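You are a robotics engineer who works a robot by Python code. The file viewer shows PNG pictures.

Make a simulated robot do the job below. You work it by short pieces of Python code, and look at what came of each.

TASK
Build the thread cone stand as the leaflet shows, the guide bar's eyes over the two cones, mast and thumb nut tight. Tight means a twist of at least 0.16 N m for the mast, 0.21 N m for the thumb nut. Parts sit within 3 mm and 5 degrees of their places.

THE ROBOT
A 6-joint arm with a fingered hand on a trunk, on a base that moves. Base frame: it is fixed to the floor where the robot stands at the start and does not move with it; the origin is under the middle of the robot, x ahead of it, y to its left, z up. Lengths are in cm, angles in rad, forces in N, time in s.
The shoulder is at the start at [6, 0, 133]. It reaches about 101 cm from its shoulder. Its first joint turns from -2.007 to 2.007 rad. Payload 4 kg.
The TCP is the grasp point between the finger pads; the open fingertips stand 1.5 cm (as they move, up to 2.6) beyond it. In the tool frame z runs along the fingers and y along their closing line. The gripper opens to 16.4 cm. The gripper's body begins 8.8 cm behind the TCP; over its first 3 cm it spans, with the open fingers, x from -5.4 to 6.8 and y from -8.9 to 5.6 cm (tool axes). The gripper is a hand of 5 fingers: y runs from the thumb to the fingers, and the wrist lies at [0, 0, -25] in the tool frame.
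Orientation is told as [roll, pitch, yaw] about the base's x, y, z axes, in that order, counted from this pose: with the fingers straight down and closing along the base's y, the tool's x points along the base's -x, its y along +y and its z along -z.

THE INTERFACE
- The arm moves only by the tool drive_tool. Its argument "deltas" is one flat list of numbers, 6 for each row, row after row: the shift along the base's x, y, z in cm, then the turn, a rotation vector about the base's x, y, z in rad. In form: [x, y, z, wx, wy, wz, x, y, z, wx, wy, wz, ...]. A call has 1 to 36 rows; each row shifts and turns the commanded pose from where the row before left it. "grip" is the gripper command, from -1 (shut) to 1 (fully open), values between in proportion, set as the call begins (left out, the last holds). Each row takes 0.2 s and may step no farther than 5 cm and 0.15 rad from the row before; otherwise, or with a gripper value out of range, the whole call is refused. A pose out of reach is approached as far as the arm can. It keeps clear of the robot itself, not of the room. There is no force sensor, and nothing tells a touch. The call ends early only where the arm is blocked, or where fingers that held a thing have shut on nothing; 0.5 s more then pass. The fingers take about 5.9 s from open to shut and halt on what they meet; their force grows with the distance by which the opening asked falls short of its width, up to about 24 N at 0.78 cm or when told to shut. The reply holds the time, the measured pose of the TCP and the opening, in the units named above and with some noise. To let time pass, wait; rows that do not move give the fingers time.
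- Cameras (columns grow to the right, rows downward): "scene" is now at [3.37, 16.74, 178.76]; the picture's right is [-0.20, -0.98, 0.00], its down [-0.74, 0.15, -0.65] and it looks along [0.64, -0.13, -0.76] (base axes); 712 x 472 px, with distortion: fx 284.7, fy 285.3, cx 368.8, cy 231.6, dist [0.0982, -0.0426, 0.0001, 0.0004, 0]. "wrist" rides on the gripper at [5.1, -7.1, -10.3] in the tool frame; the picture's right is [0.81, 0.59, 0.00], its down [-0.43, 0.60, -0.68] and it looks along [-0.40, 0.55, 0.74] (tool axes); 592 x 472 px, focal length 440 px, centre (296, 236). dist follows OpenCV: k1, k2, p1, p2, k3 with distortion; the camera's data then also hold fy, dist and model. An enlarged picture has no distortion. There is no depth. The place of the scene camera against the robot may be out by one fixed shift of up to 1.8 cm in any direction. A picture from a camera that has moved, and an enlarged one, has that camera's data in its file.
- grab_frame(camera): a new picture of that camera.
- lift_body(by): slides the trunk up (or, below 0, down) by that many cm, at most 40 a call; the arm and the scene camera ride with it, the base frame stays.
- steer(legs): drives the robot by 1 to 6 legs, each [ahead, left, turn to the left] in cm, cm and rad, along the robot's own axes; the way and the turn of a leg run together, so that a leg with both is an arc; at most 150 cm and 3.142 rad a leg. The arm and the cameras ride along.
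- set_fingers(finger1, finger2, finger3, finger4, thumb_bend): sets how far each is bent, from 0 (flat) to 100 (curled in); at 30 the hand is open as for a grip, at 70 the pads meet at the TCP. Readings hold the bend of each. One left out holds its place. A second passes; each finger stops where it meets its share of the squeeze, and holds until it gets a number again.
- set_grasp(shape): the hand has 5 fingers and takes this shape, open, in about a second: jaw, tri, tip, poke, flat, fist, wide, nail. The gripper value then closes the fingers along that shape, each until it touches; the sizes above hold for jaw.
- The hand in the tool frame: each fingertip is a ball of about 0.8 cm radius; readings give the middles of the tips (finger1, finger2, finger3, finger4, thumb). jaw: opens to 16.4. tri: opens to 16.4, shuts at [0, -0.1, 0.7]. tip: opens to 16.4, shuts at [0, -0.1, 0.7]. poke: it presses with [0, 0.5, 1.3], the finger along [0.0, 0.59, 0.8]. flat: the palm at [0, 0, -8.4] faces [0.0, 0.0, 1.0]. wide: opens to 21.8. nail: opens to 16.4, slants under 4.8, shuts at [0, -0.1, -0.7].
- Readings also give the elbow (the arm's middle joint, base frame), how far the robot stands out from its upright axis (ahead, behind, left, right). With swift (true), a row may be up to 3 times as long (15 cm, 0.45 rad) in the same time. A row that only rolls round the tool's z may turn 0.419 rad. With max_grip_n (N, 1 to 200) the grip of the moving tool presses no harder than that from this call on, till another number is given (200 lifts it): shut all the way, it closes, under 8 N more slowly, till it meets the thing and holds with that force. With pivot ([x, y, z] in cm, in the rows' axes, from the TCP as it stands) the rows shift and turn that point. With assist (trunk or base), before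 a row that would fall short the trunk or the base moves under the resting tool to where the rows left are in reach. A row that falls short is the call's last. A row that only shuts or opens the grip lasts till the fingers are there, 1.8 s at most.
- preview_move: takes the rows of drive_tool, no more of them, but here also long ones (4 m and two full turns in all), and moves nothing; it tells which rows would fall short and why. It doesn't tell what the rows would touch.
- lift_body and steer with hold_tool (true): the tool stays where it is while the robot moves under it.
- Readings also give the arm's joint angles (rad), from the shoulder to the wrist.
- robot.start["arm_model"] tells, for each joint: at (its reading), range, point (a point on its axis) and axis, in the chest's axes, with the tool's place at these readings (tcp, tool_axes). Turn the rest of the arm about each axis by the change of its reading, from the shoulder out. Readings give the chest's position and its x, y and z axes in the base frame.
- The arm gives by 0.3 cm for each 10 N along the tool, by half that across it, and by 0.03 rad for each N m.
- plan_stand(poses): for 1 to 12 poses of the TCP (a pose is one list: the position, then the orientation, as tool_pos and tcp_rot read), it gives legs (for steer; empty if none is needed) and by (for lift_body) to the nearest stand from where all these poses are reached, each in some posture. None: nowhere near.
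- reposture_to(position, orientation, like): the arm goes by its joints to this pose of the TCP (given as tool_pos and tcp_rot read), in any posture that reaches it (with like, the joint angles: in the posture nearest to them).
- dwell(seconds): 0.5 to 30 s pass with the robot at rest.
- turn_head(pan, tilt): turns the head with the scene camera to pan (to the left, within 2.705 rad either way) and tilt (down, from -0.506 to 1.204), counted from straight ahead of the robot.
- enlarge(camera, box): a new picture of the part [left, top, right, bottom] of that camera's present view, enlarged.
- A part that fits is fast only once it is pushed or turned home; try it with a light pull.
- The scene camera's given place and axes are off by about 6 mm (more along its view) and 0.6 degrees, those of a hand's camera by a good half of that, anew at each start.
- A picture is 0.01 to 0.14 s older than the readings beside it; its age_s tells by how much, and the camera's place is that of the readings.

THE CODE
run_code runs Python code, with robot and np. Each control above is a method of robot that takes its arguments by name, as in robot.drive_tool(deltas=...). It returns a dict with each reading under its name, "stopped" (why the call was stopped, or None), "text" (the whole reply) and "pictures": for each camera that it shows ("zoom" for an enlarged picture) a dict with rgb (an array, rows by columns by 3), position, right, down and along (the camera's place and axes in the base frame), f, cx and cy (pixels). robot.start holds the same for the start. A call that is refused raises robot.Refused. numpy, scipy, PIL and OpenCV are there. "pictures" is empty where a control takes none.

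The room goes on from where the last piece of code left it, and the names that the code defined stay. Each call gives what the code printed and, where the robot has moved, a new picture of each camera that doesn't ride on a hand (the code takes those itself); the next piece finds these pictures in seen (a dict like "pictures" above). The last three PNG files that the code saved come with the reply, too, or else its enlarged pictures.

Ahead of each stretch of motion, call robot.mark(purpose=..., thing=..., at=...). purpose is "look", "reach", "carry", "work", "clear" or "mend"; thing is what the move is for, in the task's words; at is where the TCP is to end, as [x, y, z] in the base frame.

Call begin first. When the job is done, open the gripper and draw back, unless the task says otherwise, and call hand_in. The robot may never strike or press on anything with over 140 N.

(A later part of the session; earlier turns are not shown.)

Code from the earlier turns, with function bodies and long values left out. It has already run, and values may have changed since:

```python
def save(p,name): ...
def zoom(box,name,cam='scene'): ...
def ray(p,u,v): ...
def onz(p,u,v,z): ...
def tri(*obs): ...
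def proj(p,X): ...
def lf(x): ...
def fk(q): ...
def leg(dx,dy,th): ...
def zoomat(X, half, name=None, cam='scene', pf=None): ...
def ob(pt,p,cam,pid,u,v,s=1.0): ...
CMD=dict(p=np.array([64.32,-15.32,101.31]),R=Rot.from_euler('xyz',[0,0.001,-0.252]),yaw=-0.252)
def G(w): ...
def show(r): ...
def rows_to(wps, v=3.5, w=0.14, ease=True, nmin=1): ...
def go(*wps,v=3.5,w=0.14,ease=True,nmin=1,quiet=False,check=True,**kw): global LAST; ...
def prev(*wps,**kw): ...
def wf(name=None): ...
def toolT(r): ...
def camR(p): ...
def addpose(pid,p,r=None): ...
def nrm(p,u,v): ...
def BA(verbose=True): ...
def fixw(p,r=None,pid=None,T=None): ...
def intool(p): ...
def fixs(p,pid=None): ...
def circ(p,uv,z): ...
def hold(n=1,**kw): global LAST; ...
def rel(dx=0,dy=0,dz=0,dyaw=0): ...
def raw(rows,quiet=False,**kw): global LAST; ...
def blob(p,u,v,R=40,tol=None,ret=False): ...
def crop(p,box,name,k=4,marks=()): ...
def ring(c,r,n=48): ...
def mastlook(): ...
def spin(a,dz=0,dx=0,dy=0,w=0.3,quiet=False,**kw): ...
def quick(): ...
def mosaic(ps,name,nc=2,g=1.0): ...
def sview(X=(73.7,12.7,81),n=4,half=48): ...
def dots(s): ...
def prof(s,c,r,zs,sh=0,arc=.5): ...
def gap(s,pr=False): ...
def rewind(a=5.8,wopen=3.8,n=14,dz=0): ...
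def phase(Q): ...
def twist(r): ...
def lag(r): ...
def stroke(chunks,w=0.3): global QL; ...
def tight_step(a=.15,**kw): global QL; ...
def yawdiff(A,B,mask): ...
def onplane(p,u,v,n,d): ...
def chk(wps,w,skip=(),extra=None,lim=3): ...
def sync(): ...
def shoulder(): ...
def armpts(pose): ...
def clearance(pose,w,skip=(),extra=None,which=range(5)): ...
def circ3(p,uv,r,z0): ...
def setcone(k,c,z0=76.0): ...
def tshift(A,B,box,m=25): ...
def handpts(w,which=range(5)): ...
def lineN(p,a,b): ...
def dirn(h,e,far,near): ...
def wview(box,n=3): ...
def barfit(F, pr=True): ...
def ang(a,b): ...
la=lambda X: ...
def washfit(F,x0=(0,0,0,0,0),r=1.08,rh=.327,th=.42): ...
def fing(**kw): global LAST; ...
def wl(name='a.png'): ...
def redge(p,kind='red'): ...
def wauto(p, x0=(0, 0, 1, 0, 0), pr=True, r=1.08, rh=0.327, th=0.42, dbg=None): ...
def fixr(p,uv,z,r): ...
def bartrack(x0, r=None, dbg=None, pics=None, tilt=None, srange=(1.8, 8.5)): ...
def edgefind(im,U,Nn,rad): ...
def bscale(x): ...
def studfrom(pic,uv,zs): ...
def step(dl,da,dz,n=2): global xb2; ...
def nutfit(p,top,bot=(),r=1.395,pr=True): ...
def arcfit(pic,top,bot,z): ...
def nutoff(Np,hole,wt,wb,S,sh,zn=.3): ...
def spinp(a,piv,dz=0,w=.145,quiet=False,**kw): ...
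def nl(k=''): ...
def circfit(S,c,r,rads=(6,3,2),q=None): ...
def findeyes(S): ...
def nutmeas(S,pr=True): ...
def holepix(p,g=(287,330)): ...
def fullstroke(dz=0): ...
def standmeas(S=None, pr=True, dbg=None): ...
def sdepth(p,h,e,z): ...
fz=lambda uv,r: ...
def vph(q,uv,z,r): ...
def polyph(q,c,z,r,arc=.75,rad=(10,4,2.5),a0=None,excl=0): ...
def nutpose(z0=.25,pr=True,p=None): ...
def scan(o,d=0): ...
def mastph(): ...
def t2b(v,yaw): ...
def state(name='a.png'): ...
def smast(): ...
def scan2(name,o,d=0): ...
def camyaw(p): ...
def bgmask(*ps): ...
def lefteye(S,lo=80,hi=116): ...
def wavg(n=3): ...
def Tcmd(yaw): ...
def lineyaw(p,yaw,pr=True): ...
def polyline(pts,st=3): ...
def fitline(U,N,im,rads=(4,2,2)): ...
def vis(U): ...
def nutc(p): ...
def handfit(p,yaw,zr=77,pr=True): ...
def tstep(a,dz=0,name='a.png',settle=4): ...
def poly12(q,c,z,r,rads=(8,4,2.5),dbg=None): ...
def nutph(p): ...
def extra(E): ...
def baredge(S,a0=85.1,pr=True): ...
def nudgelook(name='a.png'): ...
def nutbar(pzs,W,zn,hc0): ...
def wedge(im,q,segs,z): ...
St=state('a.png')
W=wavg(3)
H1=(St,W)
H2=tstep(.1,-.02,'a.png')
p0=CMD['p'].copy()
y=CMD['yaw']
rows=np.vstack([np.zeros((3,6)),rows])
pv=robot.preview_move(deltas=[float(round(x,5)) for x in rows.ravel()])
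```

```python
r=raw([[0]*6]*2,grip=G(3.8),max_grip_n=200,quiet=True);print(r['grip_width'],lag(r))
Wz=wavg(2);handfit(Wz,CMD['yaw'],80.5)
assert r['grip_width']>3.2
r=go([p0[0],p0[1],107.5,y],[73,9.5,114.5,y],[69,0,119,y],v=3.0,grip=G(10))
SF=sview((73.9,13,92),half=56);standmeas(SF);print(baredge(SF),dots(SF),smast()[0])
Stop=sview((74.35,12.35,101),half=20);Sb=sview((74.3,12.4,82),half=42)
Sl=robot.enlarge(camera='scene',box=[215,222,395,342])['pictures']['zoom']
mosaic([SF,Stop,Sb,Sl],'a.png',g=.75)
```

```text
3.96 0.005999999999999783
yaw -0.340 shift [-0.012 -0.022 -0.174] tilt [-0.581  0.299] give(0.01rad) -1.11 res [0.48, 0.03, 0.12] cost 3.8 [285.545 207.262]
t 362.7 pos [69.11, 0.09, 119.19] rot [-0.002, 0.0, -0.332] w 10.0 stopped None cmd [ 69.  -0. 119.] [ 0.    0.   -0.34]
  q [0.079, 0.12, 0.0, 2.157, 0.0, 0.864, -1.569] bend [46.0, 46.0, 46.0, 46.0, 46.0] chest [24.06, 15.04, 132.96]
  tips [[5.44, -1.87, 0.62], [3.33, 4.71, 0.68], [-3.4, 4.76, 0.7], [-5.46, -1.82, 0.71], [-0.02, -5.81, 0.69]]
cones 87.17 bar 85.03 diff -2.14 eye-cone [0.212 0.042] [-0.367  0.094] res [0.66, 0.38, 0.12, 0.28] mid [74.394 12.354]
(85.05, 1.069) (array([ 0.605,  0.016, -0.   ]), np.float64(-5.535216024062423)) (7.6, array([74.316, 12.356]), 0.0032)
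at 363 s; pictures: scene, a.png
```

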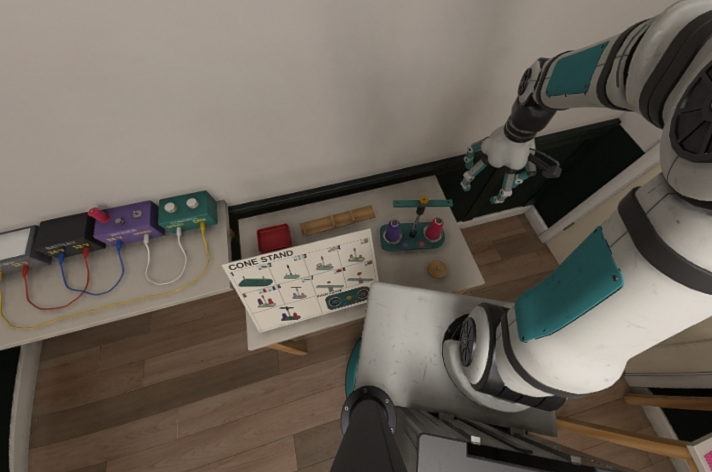

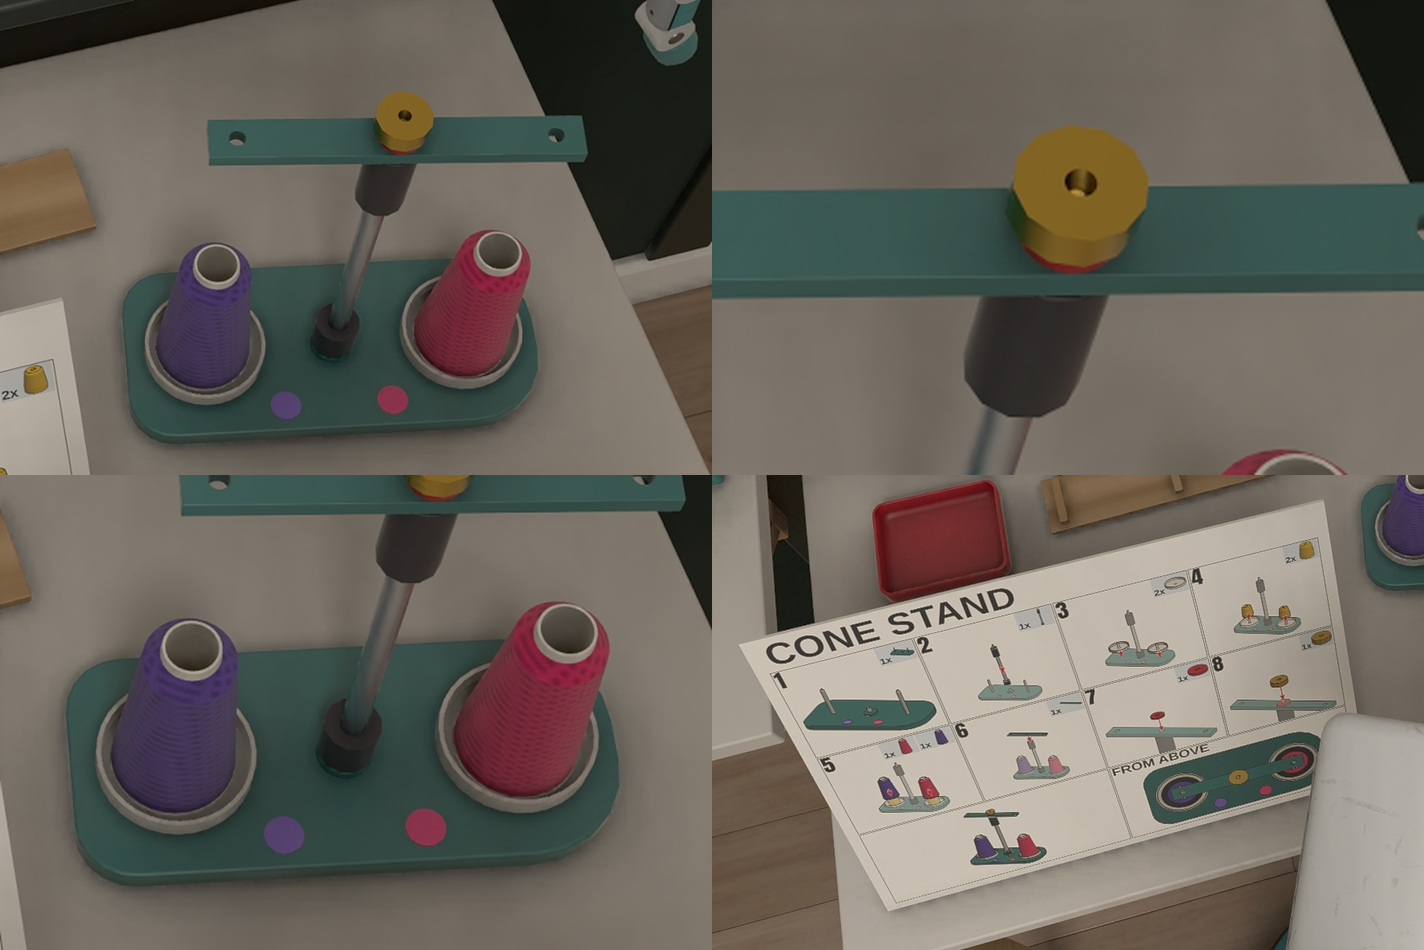

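Request:
hand_in()

```text
Handed in.
```

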